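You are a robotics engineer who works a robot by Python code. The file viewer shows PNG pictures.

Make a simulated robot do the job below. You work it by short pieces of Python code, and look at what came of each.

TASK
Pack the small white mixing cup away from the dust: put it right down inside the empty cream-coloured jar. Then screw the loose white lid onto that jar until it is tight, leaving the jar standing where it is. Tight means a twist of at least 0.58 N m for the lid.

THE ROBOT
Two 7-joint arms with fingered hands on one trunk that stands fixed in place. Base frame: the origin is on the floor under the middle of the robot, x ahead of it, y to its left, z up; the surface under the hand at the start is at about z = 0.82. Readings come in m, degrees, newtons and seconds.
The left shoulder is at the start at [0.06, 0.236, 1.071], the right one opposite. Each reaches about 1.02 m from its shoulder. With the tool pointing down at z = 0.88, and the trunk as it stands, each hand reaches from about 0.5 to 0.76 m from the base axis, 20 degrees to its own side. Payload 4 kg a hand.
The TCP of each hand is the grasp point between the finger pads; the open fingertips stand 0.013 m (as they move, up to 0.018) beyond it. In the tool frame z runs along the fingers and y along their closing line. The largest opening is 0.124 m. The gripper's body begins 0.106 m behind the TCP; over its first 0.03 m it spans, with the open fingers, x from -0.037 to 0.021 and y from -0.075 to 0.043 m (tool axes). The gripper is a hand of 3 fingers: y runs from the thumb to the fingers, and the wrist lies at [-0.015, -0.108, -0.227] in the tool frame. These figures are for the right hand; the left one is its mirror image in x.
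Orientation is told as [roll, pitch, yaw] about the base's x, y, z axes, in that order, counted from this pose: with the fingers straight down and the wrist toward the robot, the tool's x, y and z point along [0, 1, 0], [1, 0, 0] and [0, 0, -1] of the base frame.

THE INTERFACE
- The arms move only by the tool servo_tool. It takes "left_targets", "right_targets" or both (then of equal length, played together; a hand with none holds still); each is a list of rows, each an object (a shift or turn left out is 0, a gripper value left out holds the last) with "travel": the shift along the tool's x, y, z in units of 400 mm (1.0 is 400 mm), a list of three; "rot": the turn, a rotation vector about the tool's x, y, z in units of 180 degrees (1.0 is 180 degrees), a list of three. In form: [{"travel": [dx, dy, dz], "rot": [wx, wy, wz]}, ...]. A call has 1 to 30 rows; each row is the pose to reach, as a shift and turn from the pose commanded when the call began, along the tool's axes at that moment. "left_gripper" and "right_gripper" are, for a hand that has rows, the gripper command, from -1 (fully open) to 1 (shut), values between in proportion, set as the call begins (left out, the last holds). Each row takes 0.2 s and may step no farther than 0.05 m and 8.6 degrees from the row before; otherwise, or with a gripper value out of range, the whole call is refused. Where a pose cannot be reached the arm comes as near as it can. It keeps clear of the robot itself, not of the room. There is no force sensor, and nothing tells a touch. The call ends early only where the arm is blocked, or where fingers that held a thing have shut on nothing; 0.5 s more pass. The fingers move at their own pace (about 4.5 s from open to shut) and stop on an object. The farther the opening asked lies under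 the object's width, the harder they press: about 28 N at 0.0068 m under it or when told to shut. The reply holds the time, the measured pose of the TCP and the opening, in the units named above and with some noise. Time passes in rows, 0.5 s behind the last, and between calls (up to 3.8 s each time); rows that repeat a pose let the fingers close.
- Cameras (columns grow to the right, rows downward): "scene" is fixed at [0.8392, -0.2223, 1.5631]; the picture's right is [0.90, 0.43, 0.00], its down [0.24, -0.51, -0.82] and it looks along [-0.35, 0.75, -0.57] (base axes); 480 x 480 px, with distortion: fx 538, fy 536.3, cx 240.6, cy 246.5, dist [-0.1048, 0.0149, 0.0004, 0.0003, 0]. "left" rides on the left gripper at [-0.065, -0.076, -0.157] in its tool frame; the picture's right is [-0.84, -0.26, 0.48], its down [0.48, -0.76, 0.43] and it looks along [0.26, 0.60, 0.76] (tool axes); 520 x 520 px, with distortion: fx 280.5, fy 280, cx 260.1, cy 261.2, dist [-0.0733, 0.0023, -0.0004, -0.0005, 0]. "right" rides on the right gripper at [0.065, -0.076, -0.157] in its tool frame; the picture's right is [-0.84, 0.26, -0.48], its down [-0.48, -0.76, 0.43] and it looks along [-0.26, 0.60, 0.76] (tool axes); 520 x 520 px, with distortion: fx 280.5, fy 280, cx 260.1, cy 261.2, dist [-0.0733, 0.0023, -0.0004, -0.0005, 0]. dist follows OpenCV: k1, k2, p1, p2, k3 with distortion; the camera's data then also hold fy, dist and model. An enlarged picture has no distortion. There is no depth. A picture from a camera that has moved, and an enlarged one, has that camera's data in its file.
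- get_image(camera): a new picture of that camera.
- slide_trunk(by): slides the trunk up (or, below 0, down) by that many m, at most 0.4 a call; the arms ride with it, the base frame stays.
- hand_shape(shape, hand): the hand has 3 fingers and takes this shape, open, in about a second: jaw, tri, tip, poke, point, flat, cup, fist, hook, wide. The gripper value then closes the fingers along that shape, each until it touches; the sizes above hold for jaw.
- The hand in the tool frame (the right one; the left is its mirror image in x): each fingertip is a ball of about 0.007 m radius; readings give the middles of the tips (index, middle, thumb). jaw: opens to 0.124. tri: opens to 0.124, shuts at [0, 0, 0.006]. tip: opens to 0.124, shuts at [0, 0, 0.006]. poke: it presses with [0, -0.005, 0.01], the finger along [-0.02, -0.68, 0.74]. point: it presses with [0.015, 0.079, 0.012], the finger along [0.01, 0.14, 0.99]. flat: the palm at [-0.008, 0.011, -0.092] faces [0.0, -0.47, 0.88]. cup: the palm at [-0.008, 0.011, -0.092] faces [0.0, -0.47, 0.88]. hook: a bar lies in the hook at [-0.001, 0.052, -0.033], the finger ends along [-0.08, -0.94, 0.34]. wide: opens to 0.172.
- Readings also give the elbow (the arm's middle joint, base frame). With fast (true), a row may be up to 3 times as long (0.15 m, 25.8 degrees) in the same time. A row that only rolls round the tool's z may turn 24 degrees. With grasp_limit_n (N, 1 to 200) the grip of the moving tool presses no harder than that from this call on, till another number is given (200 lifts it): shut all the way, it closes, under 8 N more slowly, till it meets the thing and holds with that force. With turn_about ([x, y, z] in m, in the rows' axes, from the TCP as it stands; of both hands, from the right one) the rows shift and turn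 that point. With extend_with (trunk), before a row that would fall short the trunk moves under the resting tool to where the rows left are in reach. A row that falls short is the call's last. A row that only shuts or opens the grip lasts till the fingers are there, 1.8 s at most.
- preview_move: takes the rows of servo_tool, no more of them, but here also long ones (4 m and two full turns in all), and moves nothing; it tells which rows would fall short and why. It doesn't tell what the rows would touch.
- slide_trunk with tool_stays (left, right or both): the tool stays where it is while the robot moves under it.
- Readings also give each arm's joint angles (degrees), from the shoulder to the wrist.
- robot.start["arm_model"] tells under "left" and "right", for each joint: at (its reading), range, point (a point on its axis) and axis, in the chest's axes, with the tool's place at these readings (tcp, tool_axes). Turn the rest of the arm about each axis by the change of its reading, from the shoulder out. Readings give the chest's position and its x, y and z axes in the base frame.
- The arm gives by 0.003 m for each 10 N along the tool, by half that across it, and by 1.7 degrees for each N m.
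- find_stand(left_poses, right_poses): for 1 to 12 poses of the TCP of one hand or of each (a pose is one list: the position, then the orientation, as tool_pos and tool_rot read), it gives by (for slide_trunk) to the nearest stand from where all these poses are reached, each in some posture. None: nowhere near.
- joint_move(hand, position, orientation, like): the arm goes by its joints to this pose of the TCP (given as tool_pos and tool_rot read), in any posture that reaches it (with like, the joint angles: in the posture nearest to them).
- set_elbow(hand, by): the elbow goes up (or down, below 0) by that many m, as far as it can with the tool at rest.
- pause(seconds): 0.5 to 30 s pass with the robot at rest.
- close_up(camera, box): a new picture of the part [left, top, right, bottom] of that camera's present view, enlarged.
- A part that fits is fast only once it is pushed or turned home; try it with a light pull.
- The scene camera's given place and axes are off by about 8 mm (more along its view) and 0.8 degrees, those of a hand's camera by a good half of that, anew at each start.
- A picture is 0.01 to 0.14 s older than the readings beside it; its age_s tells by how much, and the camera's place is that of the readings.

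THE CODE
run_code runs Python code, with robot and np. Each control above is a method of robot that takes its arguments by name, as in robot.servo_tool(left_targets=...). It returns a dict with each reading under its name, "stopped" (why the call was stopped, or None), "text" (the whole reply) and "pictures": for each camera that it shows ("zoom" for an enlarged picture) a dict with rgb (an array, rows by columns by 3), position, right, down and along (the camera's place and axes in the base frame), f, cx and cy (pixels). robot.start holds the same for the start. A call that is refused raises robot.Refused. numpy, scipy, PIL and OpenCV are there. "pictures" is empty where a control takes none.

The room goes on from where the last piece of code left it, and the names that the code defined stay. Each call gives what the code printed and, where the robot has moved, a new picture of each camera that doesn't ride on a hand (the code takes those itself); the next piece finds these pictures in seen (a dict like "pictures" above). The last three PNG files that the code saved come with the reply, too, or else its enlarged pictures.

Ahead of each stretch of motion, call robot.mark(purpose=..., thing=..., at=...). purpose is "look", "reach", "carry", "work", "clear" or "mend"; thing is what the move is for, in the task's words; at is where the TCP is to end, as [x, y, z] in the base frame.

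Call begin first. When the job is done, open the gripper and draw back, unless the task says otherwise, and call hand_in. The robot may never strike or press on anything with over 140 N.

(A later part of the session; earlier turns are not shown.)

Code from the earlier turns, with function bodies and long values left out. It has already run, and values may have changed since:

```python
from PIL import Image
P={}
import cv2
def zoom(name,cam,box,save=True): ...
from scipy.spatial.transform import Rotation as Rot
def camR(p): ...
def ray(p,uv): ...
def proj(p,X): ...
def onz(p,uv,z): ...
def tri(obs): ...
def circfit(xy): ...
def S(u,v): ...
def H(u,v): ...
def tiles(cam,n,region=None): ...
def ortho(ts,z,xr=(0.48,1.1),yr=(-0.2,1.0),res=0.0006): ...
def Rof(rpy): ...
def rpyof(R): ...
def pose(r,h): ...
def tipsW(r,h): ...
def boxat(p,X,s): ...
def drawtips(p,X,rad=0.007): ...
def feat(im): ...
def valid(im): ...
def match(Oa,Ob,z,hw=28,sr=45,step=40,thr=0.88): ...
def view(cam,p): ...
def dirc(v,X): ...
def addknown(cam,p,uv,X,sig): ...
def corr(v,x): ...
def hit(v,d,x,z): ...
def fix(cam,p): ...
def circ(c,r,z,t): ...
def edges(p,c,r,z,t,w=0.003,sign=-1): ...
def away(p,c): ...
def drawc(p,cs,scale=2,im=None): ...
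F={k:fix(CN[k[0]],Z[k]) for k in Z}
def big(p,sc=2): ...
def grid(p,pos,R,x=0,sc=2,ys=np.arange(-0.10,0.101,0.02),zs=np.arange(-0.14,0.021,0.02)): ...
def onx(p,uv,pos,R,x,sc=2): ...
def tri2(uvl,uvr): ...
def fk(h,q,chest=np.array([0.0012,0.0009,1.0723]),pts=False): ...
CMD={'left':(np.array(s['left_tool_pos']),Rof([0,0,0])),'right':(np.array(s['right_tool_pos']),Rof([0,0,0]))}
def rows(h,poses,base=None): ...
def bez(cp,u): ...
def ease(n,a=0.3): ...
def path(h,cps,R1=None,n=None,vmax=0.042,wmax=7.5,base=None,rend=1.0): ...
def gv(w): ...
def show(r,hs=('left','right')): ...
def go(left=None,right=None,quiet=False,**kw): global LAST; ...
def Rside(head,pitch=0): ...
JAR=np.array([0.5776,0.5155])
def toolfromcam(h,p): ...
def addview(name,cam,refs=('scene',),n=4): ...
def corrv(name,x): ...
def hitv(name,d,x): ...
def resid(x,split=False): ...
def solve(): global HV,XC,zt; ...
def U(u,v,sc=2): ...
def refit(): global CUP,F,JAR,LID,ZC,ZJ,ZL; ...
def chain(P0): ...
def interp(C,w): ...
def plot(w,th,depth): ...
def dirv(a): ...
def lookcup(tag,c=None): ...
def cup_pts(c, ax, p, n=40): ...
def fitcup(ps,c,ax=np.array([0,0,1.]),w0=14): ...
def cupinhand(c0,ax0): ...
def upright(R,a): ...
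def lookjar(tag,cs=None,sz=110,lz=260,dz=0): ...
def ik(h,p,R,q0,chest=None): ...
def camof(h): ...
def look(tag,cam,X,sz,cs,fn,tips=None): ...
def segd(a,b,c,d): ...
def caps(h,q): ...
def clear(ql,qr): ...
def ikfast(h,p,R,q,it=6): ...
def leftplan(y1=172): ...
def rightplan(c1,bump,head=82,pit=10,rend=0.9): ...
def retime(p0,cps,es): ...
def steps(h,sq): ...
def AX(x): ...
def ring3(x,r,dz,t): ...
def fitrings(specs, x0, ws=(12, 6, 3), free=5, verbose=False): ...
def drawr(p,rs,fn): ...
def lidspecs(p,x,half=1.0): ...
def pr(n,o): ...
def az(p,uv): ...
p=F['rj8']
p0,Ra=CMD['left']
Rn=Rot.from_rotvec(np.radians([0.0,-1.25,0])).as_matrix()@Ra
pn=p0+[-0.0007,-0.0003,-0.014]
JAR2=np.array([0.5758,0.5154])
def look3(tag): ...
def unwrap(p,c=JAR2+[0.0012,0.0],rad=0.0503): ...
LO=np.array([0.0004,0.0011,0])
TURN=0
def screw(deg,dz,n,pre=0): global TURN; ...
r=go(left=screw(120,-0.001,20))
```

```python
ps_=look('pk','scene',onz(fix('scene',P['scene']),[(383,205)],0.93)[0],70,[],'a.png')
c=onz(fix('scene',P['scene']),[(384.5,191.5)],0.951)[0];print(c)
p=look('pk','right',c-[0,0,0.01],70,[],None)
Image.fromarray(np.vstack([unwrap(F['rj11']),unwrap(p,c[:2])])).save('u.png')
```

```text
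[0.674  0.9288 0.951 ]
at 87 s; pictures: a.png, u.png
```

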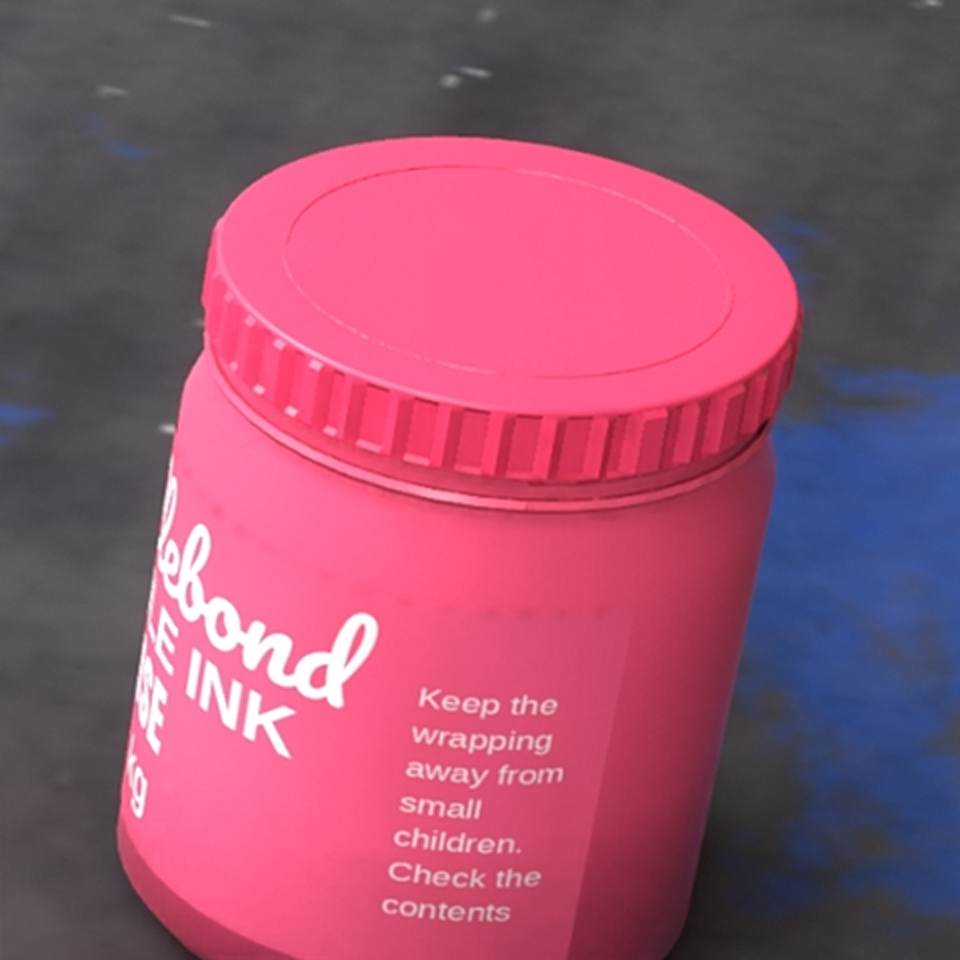

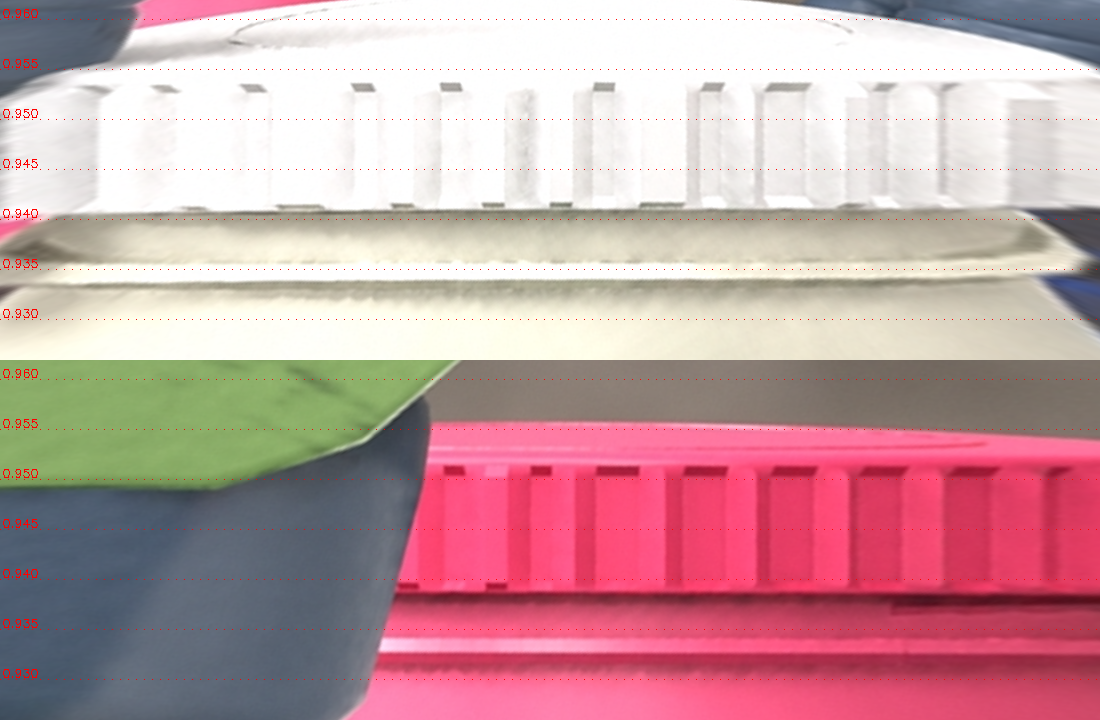

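```python
r=go(left=screw(70,-0.002,13));show(r,['right'])
look3('j12')
Image.fromarray(np.vstack([unwrap(F['rj11']),unwrap(F['rj12'])])).save('u.png')
```

```text
t 89.7 stopped None chest z 1.0717
left [0.5754 0.515  0.9517] [0.0, 0.4, -77.5] err mm [-1.1217 -2.2473  3.0139] deg [-0.39 -0.26  0.5 ] w 0.0952
   tips [[-0.0072, 0.055, 0.0047], [0.0104, 0.0541, 0.0063], [-0.0006, -0.0547, 0.0072]] q [46.2, 31.8, 20.8, 78.9, 6.8, 71.8, -109.2] elbow [0.2358, 0.4994, 1.3138]
t 89.7 stopped None chest z 1.0717
right [0.5723 0.5267 0.8778] [80.0, -0.2, -2.5] err mm [-1.802  -2.1826 -0.2   ] deg [-0.01 -0.2  -0.5 ] w 0.0971
   tips [[0.0081, 0.0555, 0.0048], [-0.0088, 0.0562, 0.0049], [-0.0005, -0.0506, 0.0041]] q [-23.0, 99.5, 46.3, 65.5, -7.2, -40.1, 21.5] elbow [0.4062, -0.0371, 1.0458]
at 90 s; pictures: scene, a.png, c.png, u.png
```

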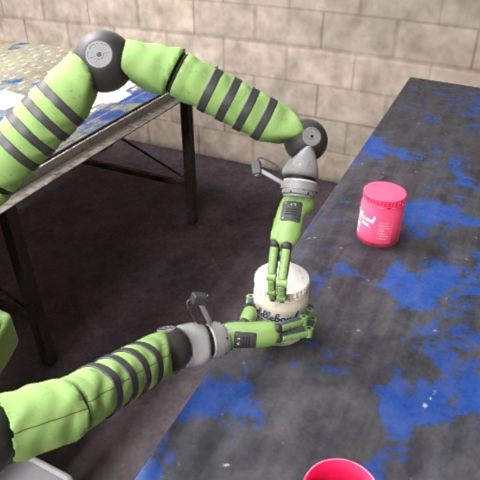

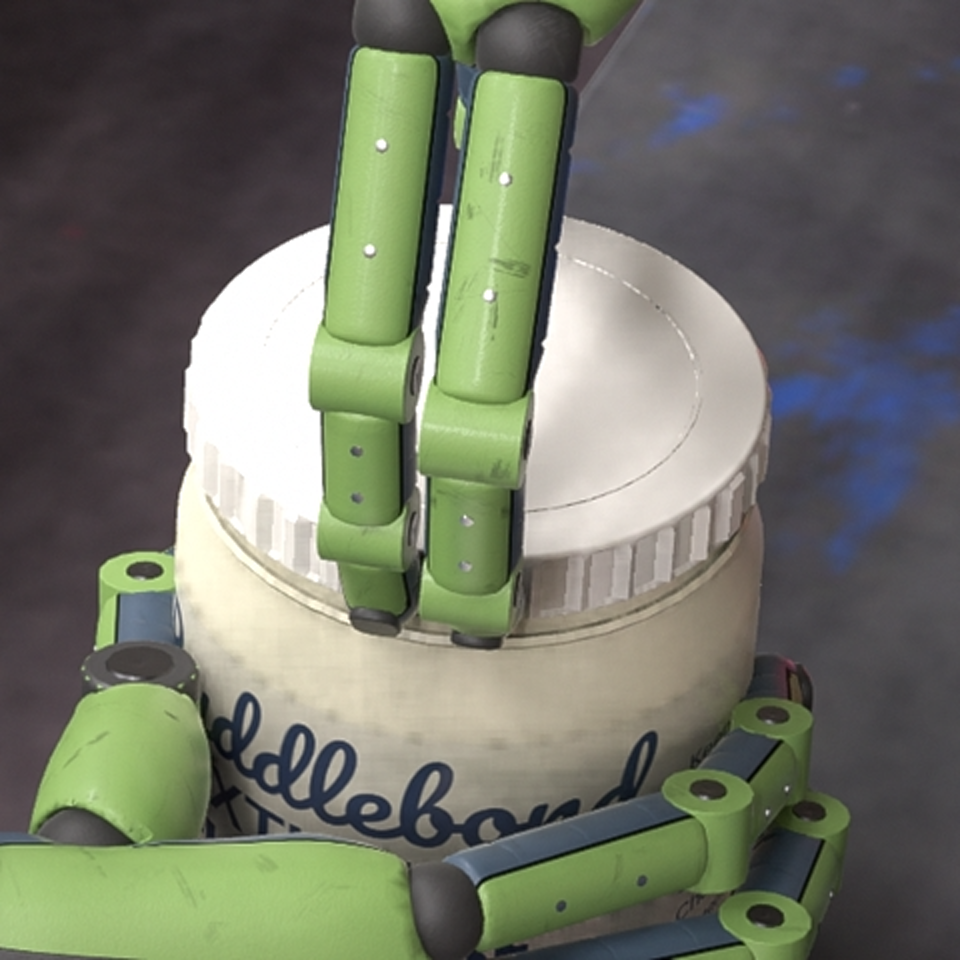

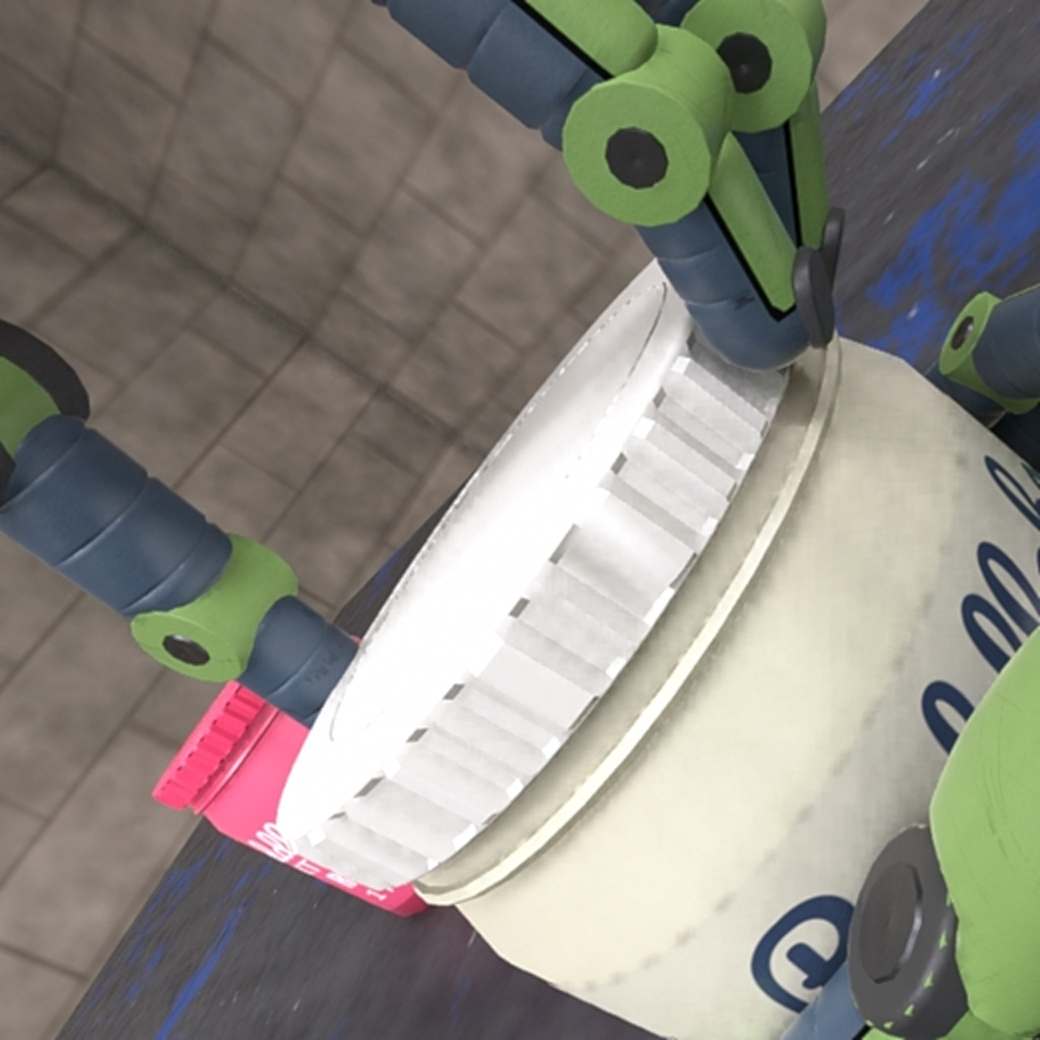

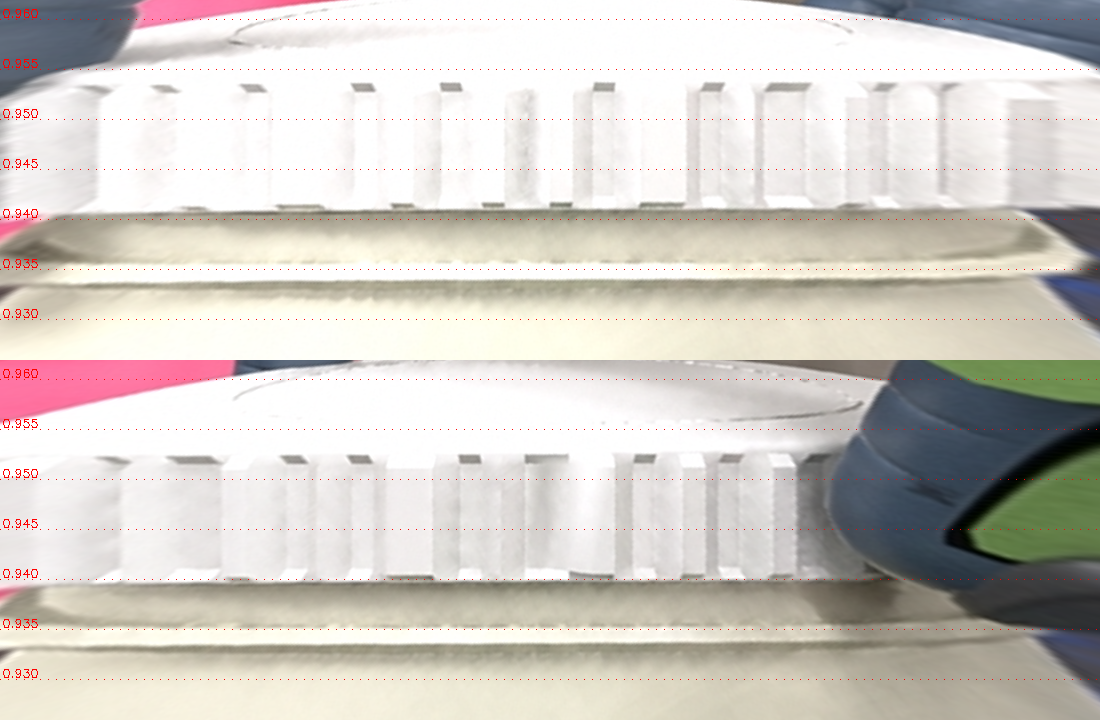

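```python
def lag(r,h): return np.degrees(Rot.from_matrix(pose(r,h)[1]@CMD[h][1].T).as_rotvec())
look('j12','left',np.r_[JAR,0.95],300,[],None)
for i in range(3):
    r=go(left=screw(12,-0.0001,3),quiet=True)
    print(TURN,'left',lag(r,'left').round(2),((pose(r,'left')[0]-CMD['left'][0])*1000).round(1),'right',lag(r,'right').round(2),r['left_fingertips'],r['left_gripper_width'],r['right_gripper_width'])
    if r['stopped'] or lag(r,'left')[2]>1.3 or lag(r,'right')[2]<-2.0: break
look3('j13')
Image.fromarray(np.vstack([unwrap(F['rj12']),unwrap(F['rj13'])])).save('u.png')
```

```text
262 left [-0.24 -0.18  1.4 ] [-0.8 -2.   3.4] right [-0.11 -0.3  -1.  ] [[-0.0065, 0.0556, 0.0051], [0.0104, 0.0541, 0.0063], [-0.0006, -0.0547, 0.0072]] 0.0954 0.0966
at 91 s; pictures: scene, a.png, c.png, u.png
```

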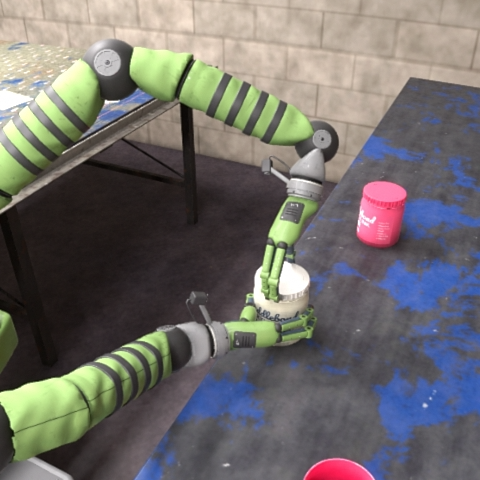

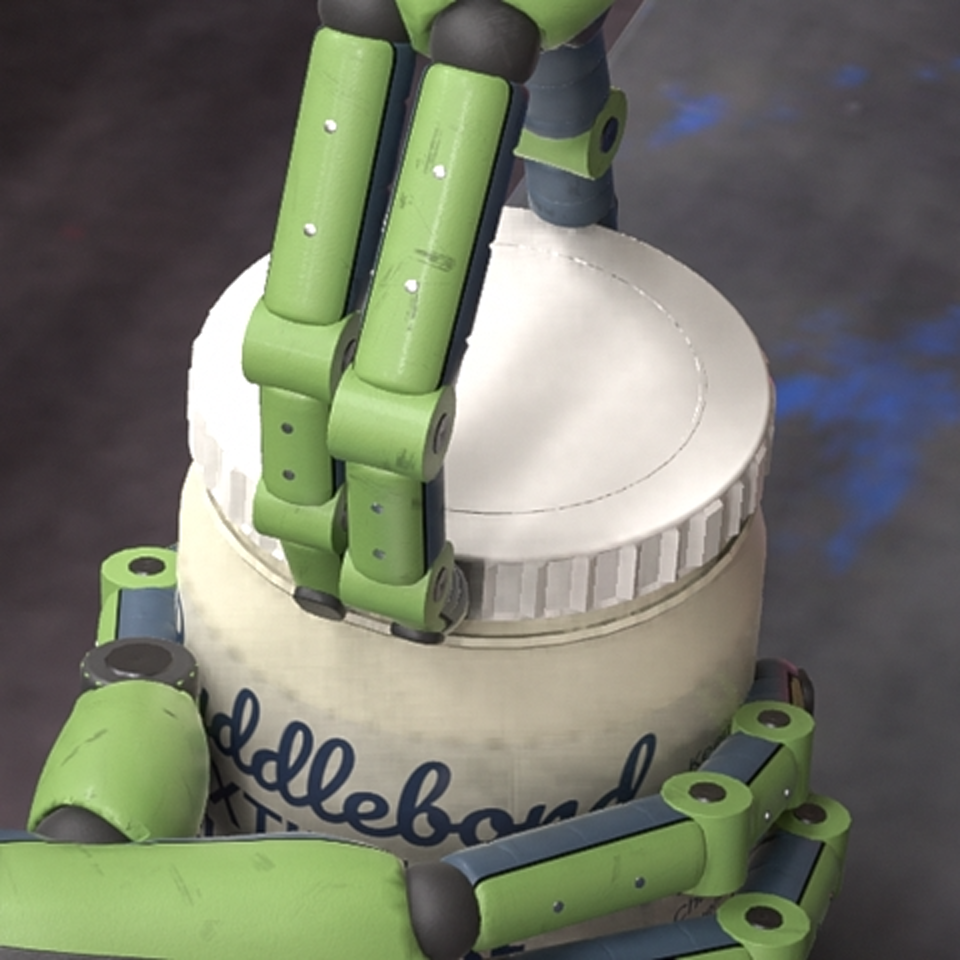

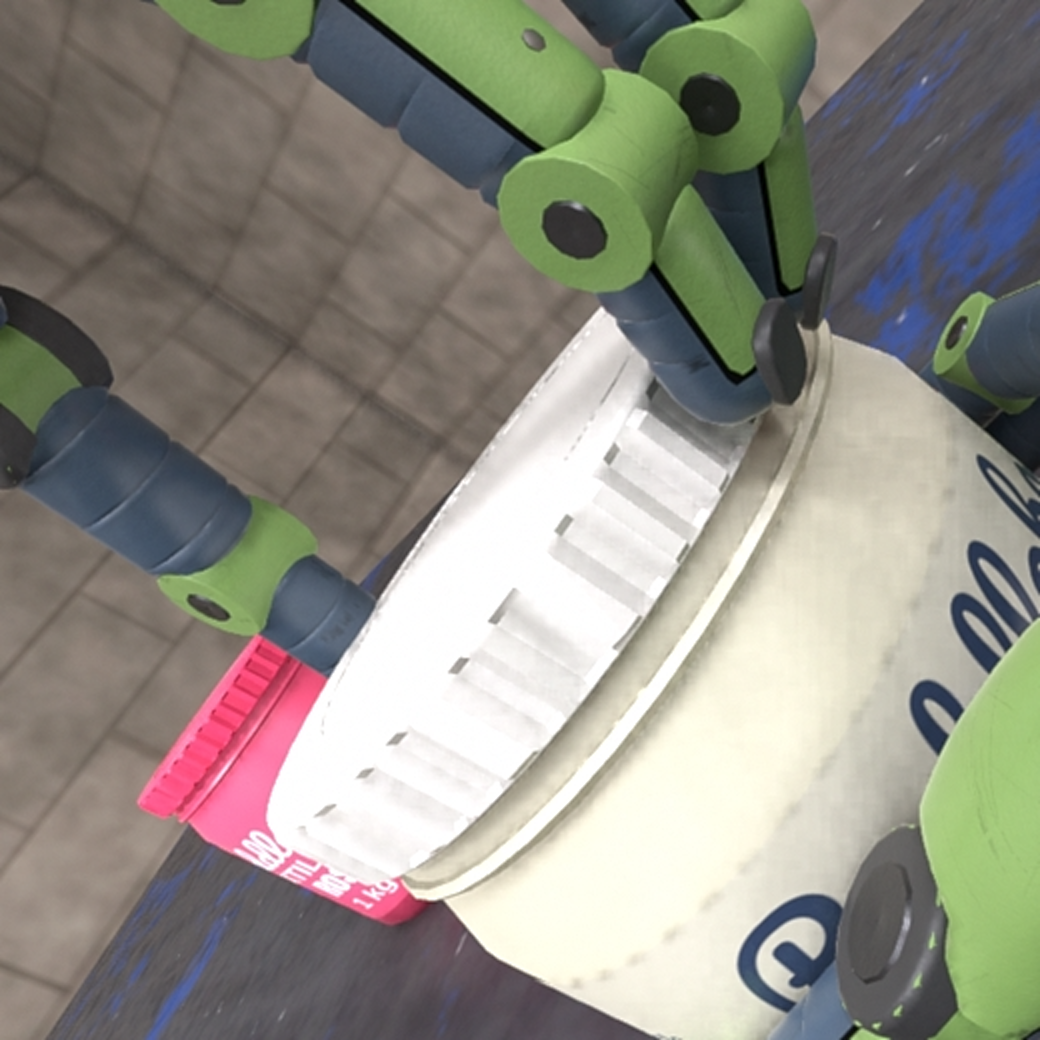

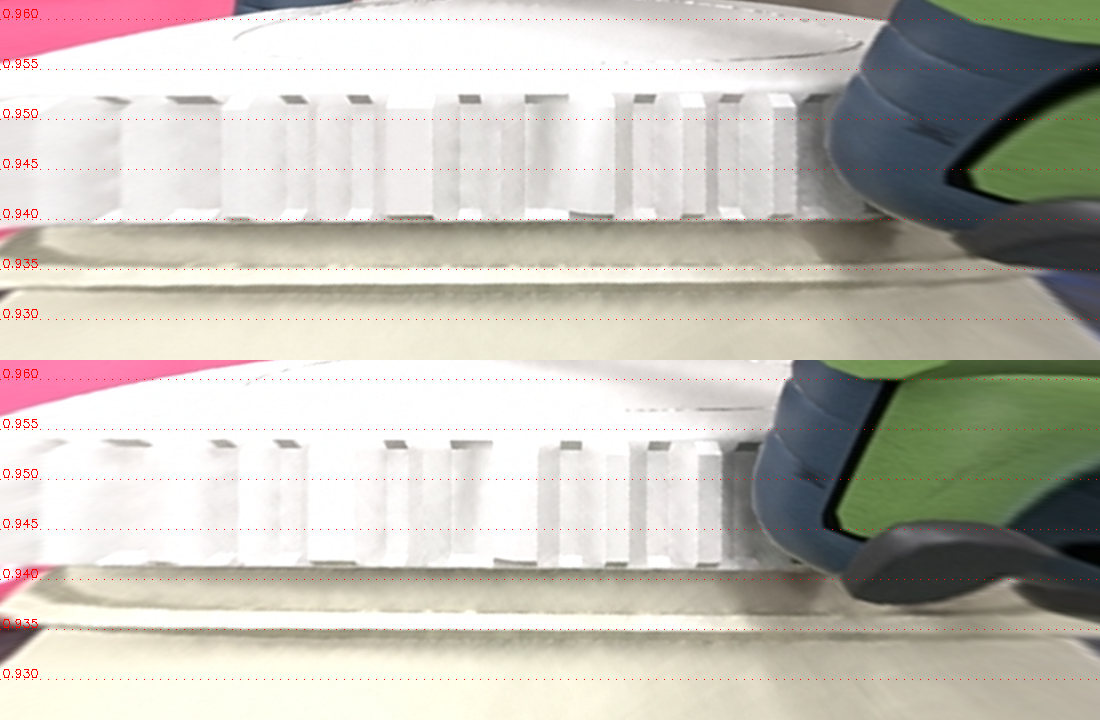

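```python
r=go(left=screw(7,0,3),quiet=True)
print(TURN,'left',lag(r,'left').round(2),((pose(r,'left')[0]-CMD['left'][0])*1000).round(1),'right',lag(r,'right').round(2),r['left_fingertips'],r['left_gripper_width'],r['right_gripper_width'])
look3('j14')
Image.fromarray(np.vstack([unwrap(F['rj13']),unwrap(F['rj14'])])).save('u.png')
```

```text
269 left [-0.35 -0.14  1.5 ] [-0.9 -2.5  3.2] right [-0.03 -0.6  -1.6 ] [[-0.006, 0.054, 0.0067], [0.0088, 0.0549, 0.0065], [0.001, -0.0549, 0.0063]] 0.0959 0.0989
at 92 s; pictures: scene, a.png, c.png, u.png
```

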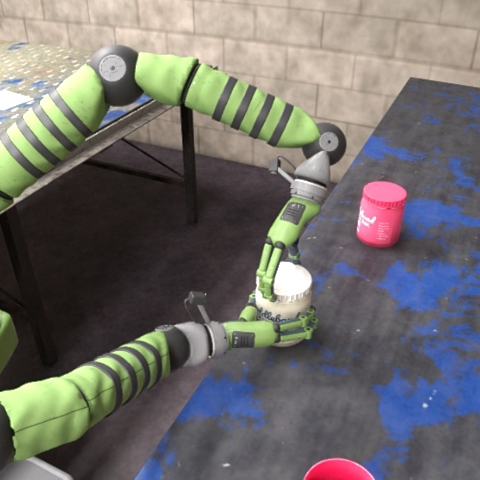

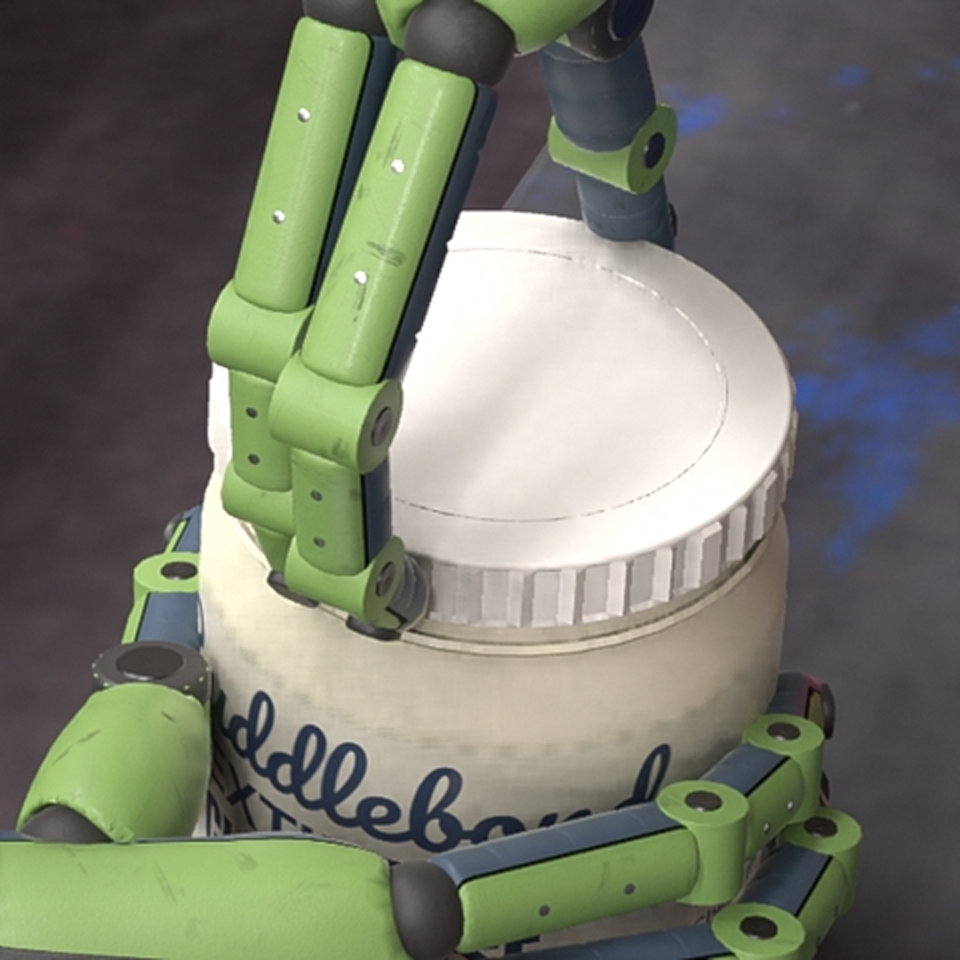

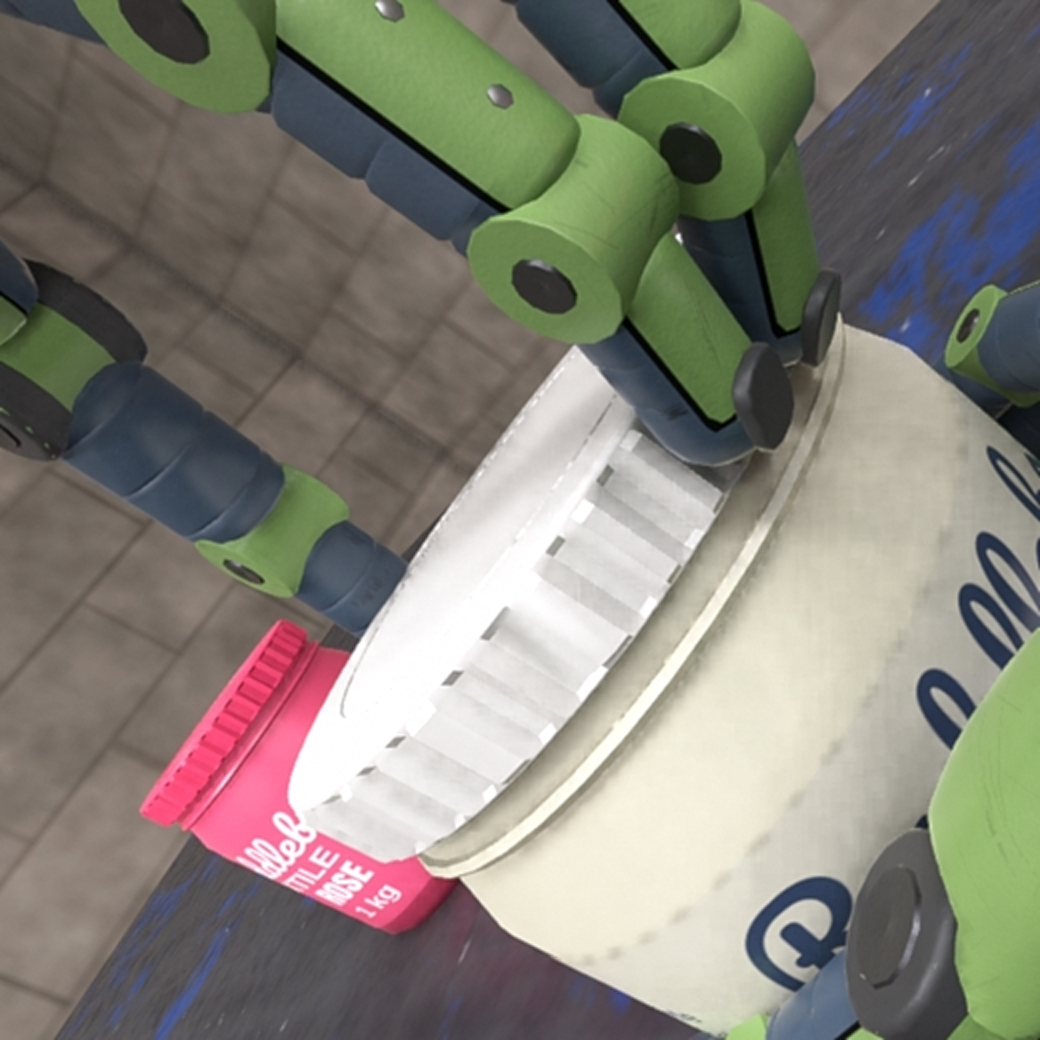

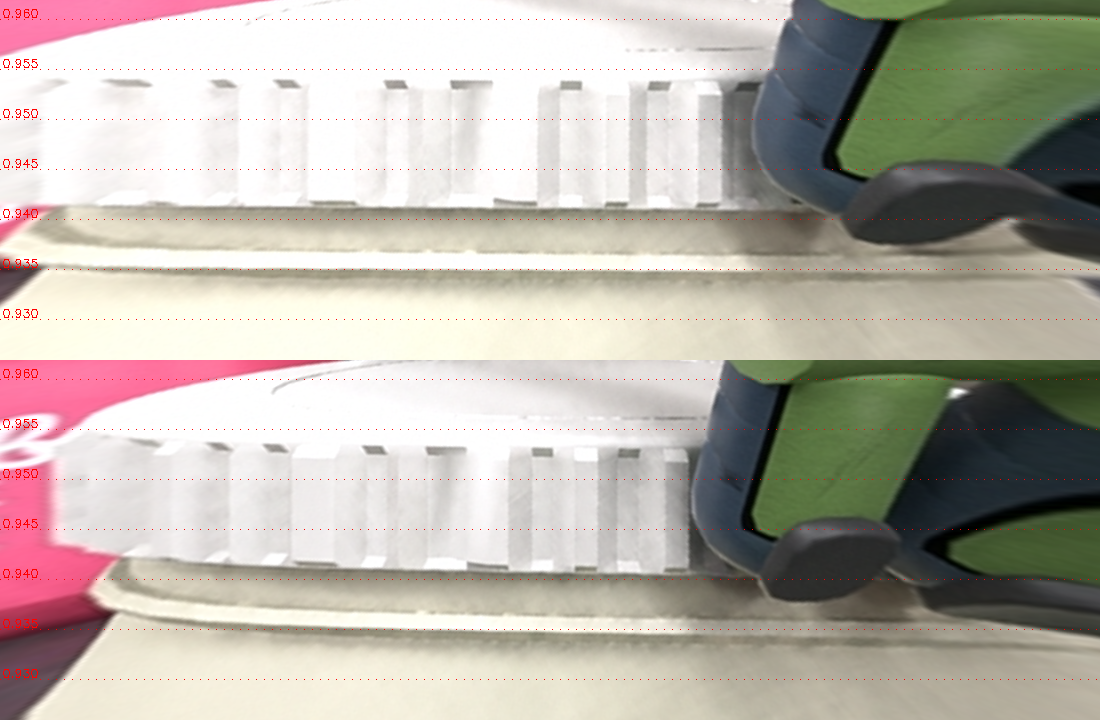

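```python
pe=np.array([0.535,0.535,1.09])
robot.mark(purpose='clear',thing='loose white lid',at=pe.tolist())
r=go(left=[CMD['left']],left_gripper=-1);show(r,['right'])
assert r['left_gripper_width']>0.118
sq=path('left',[CMD['left'][0]+[0,0,0.09],pe],Rof([0,0,-70]),n=8)
r=go(left=sq,right=[CMD['right']]*len(sq),right_gripper=-1)
look('j15','scene',np.r_[JAR,0.90],110,[(JAR,0.0502,0.9515)],'a.png','right');look('j15','right',np.r_[JAR,0.92],420,[(JAR,0.0502,0.9515)],'c.png','right')
o=fitrings(lidspecs(F['sj15'],JAR,0.9),np.r_[JAR,0.9518,0,0],ws=(16,8,3),free=2);pr('lid',o)
```

```text
t 93.5 stopped None chest z 1.0717
left [0.5765 0.518  0.9509] [-0.1, 0.8, -96.9] err mm [-0.3787  0.605   2.3139] deg [-0.05 -0.07  0.1 ] w 0.1211
   tips [[-0.0086, 0.0693, 0.0049], [0.0083, 0.0694, 0.0047], [-0.0007, -0.0691, 0.0023]] q [43.8, 36.7, 22.3, 71.4, -0.5, 84.4, -120.5] elbow [0.2626, 0.5025, 1.2896]
t 93.5 stopped None chest z 1.0717
right [0.5727 0.5267 0.8779] [80.0, -0.1, -1.8] err mm [-1.402  -2.1826 -0.1   ] deg [-0.  -0.1  0.2] w 0.0959
   tips [[0.0077, 0.0535, 0.0052], [-0.0094, 0.0556, 0.0051], [0.0007, -0.0514, 0.0038]] q [-22.7, 99.4, 46.3, 65.6, -7.5, -39.3, 21.7] elbow [0.4079, -0.0418, 1.0485]
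t 95.5 stopped None chest z 1.0717
left [0.5332 0.5338 1.0909] [-0.2, 0.0, -70.0] err mm [-1.8 -1.2  0.9] deg [-0.07  0.19 -0.  ] w 0.121
   tips [[-0.0086, 0.0693, 0.0049], [0.0083, 0.0694, 0.0047], [-0.0007, -0.0691, 0.0023]] q [48.3, 19.1, 20.9, 76.8, 12.3, 82.0, -102.3] elbow [0.1794, 0.466, 1.3732]
right [0.5728 0.5266 0.8777] [80.0, 0.0, -1.8] err mm [-1.302  -2.2826 -0.3   ] deg [-0.  -0.   0.2] w 0.1196
   tips [[0.008, 0.069, 0.0043], [-0.0098, 0.0688, 0.005], [-0.0001, -0.0687, 0.0026]] q [-22.7, 99.4, 46.3, 65.5, -7.5, -39.2, 21.7] elbow [0.4079, -0.0418, 1.0485]
lid [0.5787 0.5164 0.9518] [0. 0.] (0.24, [98, 40])
at 96 s; pictures: scene, a.png, c.png
```

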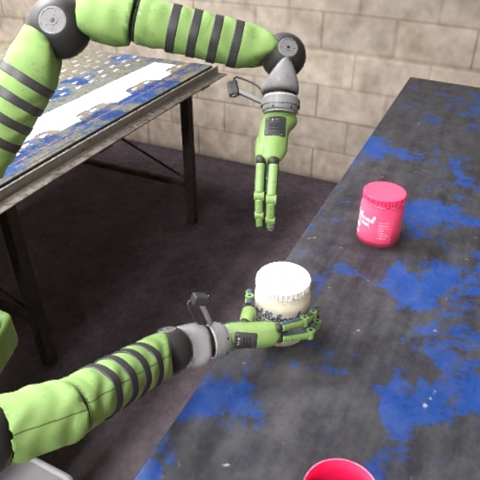

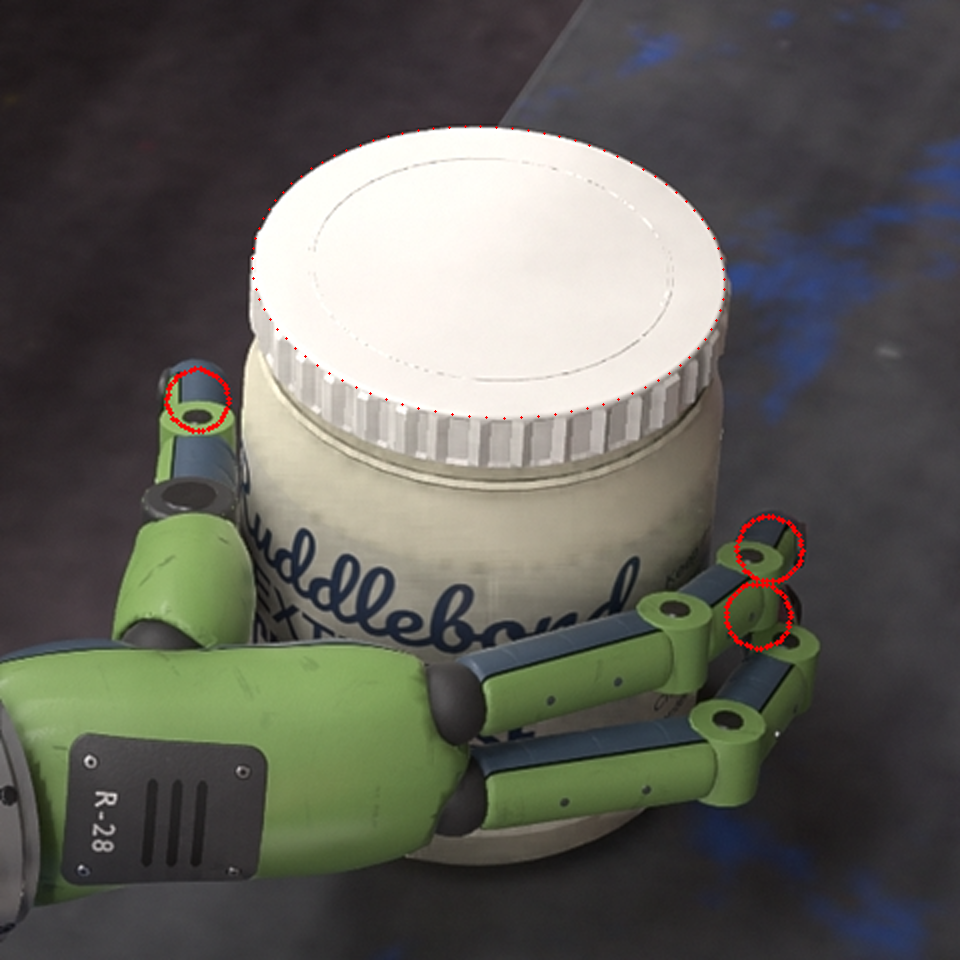

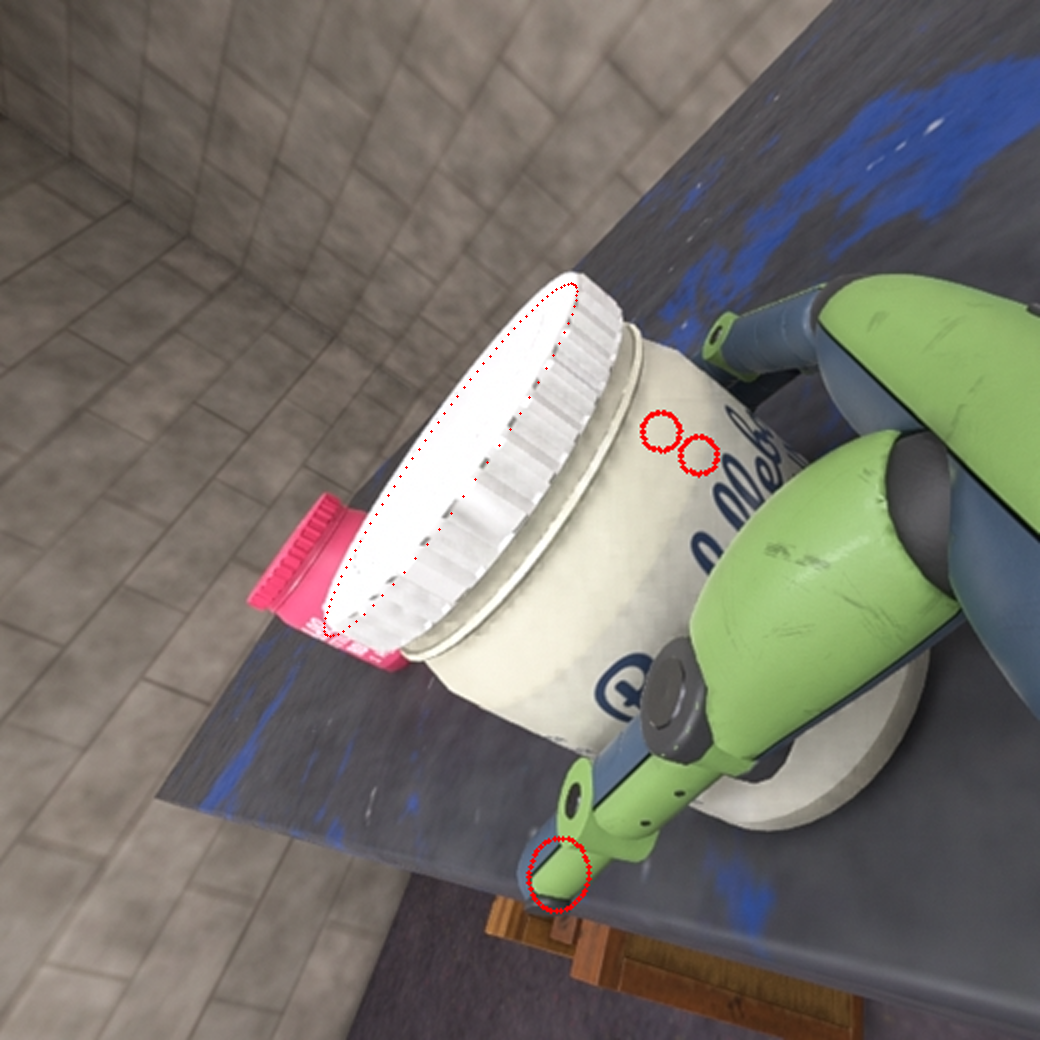

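```python
p0=CMD['right'][0];pe=p0+[-0.005,-0.19,0.05]
robot.mark(purpose='clear',thing='cream-coloured jar',at=[float(a) for a in pe])
r=go(right=path('right',[p0+[0.012,-0.10,0.005],pe],n=9))
look('j16','scene',np.r_[JAR,0.89],100,[],'a.png');look('j16','right',np.r_[JAR,0.90],170,[],'c.png')
pr('lid',fitrings(lidspecs(F['sj16'],JAR,0.9),np.r_[JAR,0.9518,0,0],ws=(16,8,3),free=2))
```

```text
t 97.8 stopped None chest z 1.0709
right [0.5683 0.3376 0.93  ] [79.9, 0.0, -1.8] err mm [-0.802  -1.2826  2.    ] deg [-0.1  0.   0.2] w 0.1196
   tips [[0.008, 0.069, 0.0043], [-0.0098, 0.0688, 0.005], [-0.0001, -0.0687, 0.0026]] q [0.3, 80.9, 45.3, 103.7, -10.2, -48.1, 21.4] elbow [0.4559, -0.225, 1.1144]
lid [0.5788 0.5163 0.9518] [0. 0.] (0.24, [106, 40])
at 98 s; pictures: scene, a.png, c.png
```

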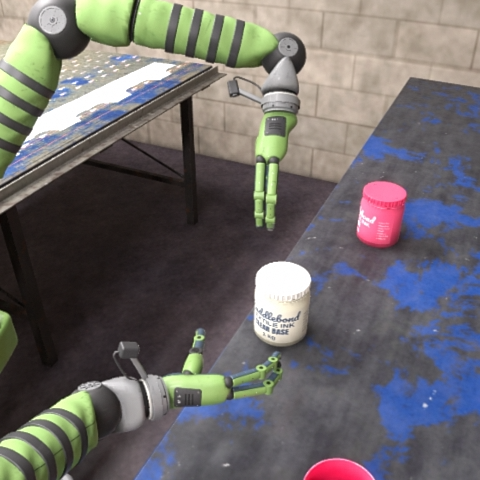

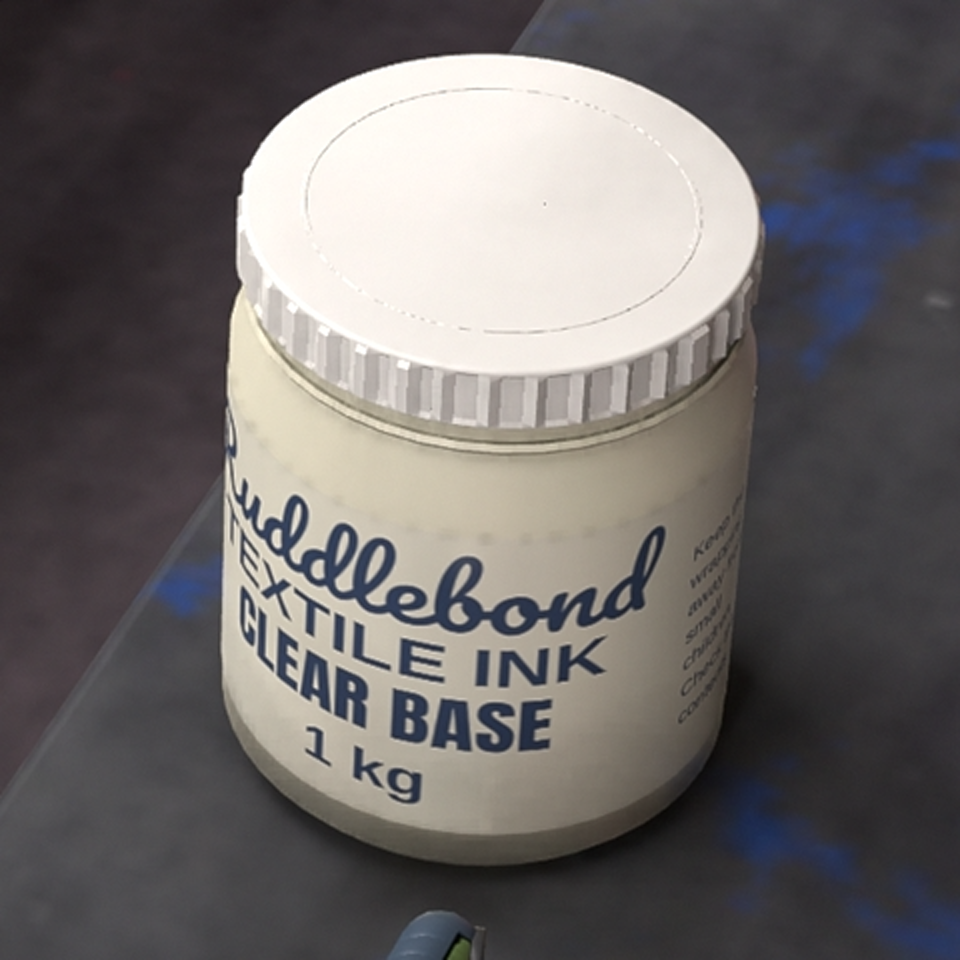

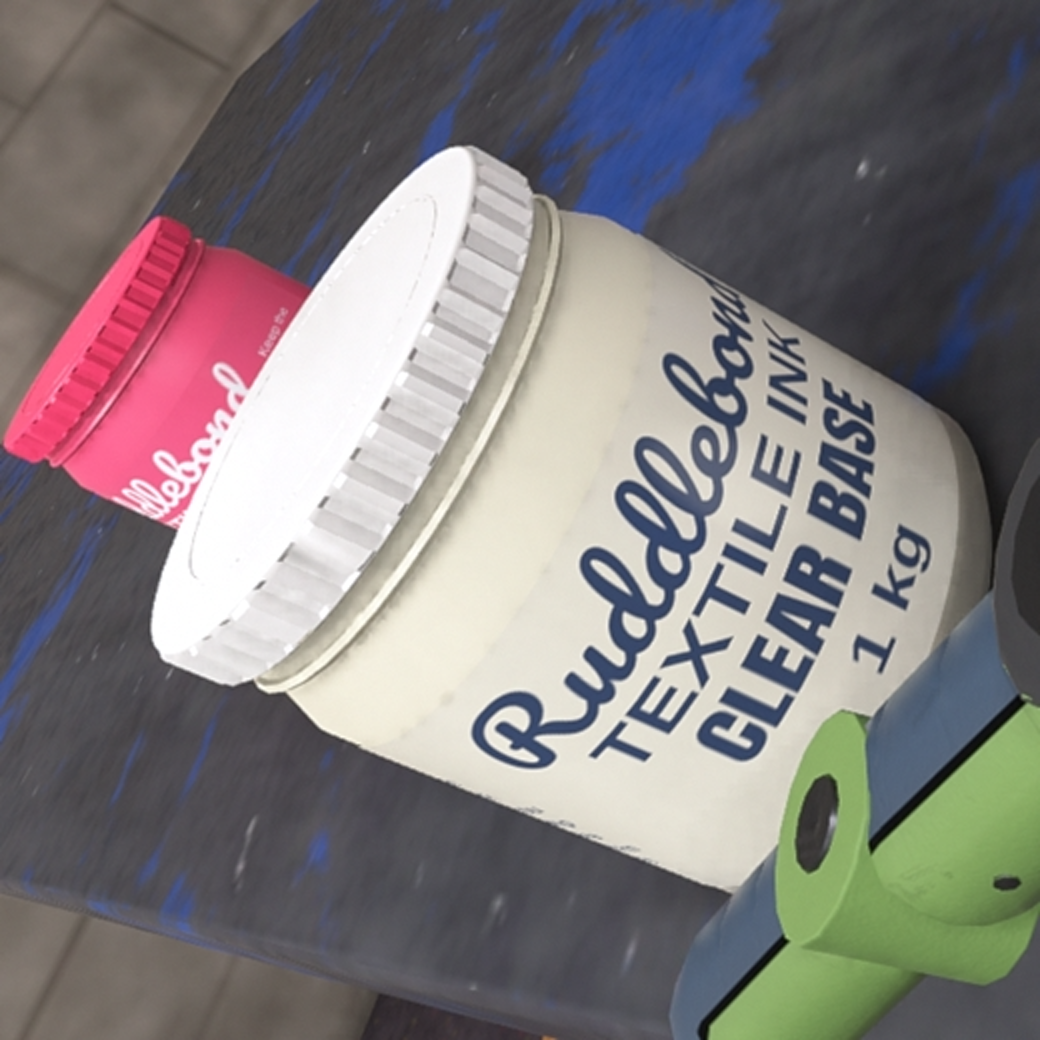

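Request:
hand_in()

```text
Handed in.
```

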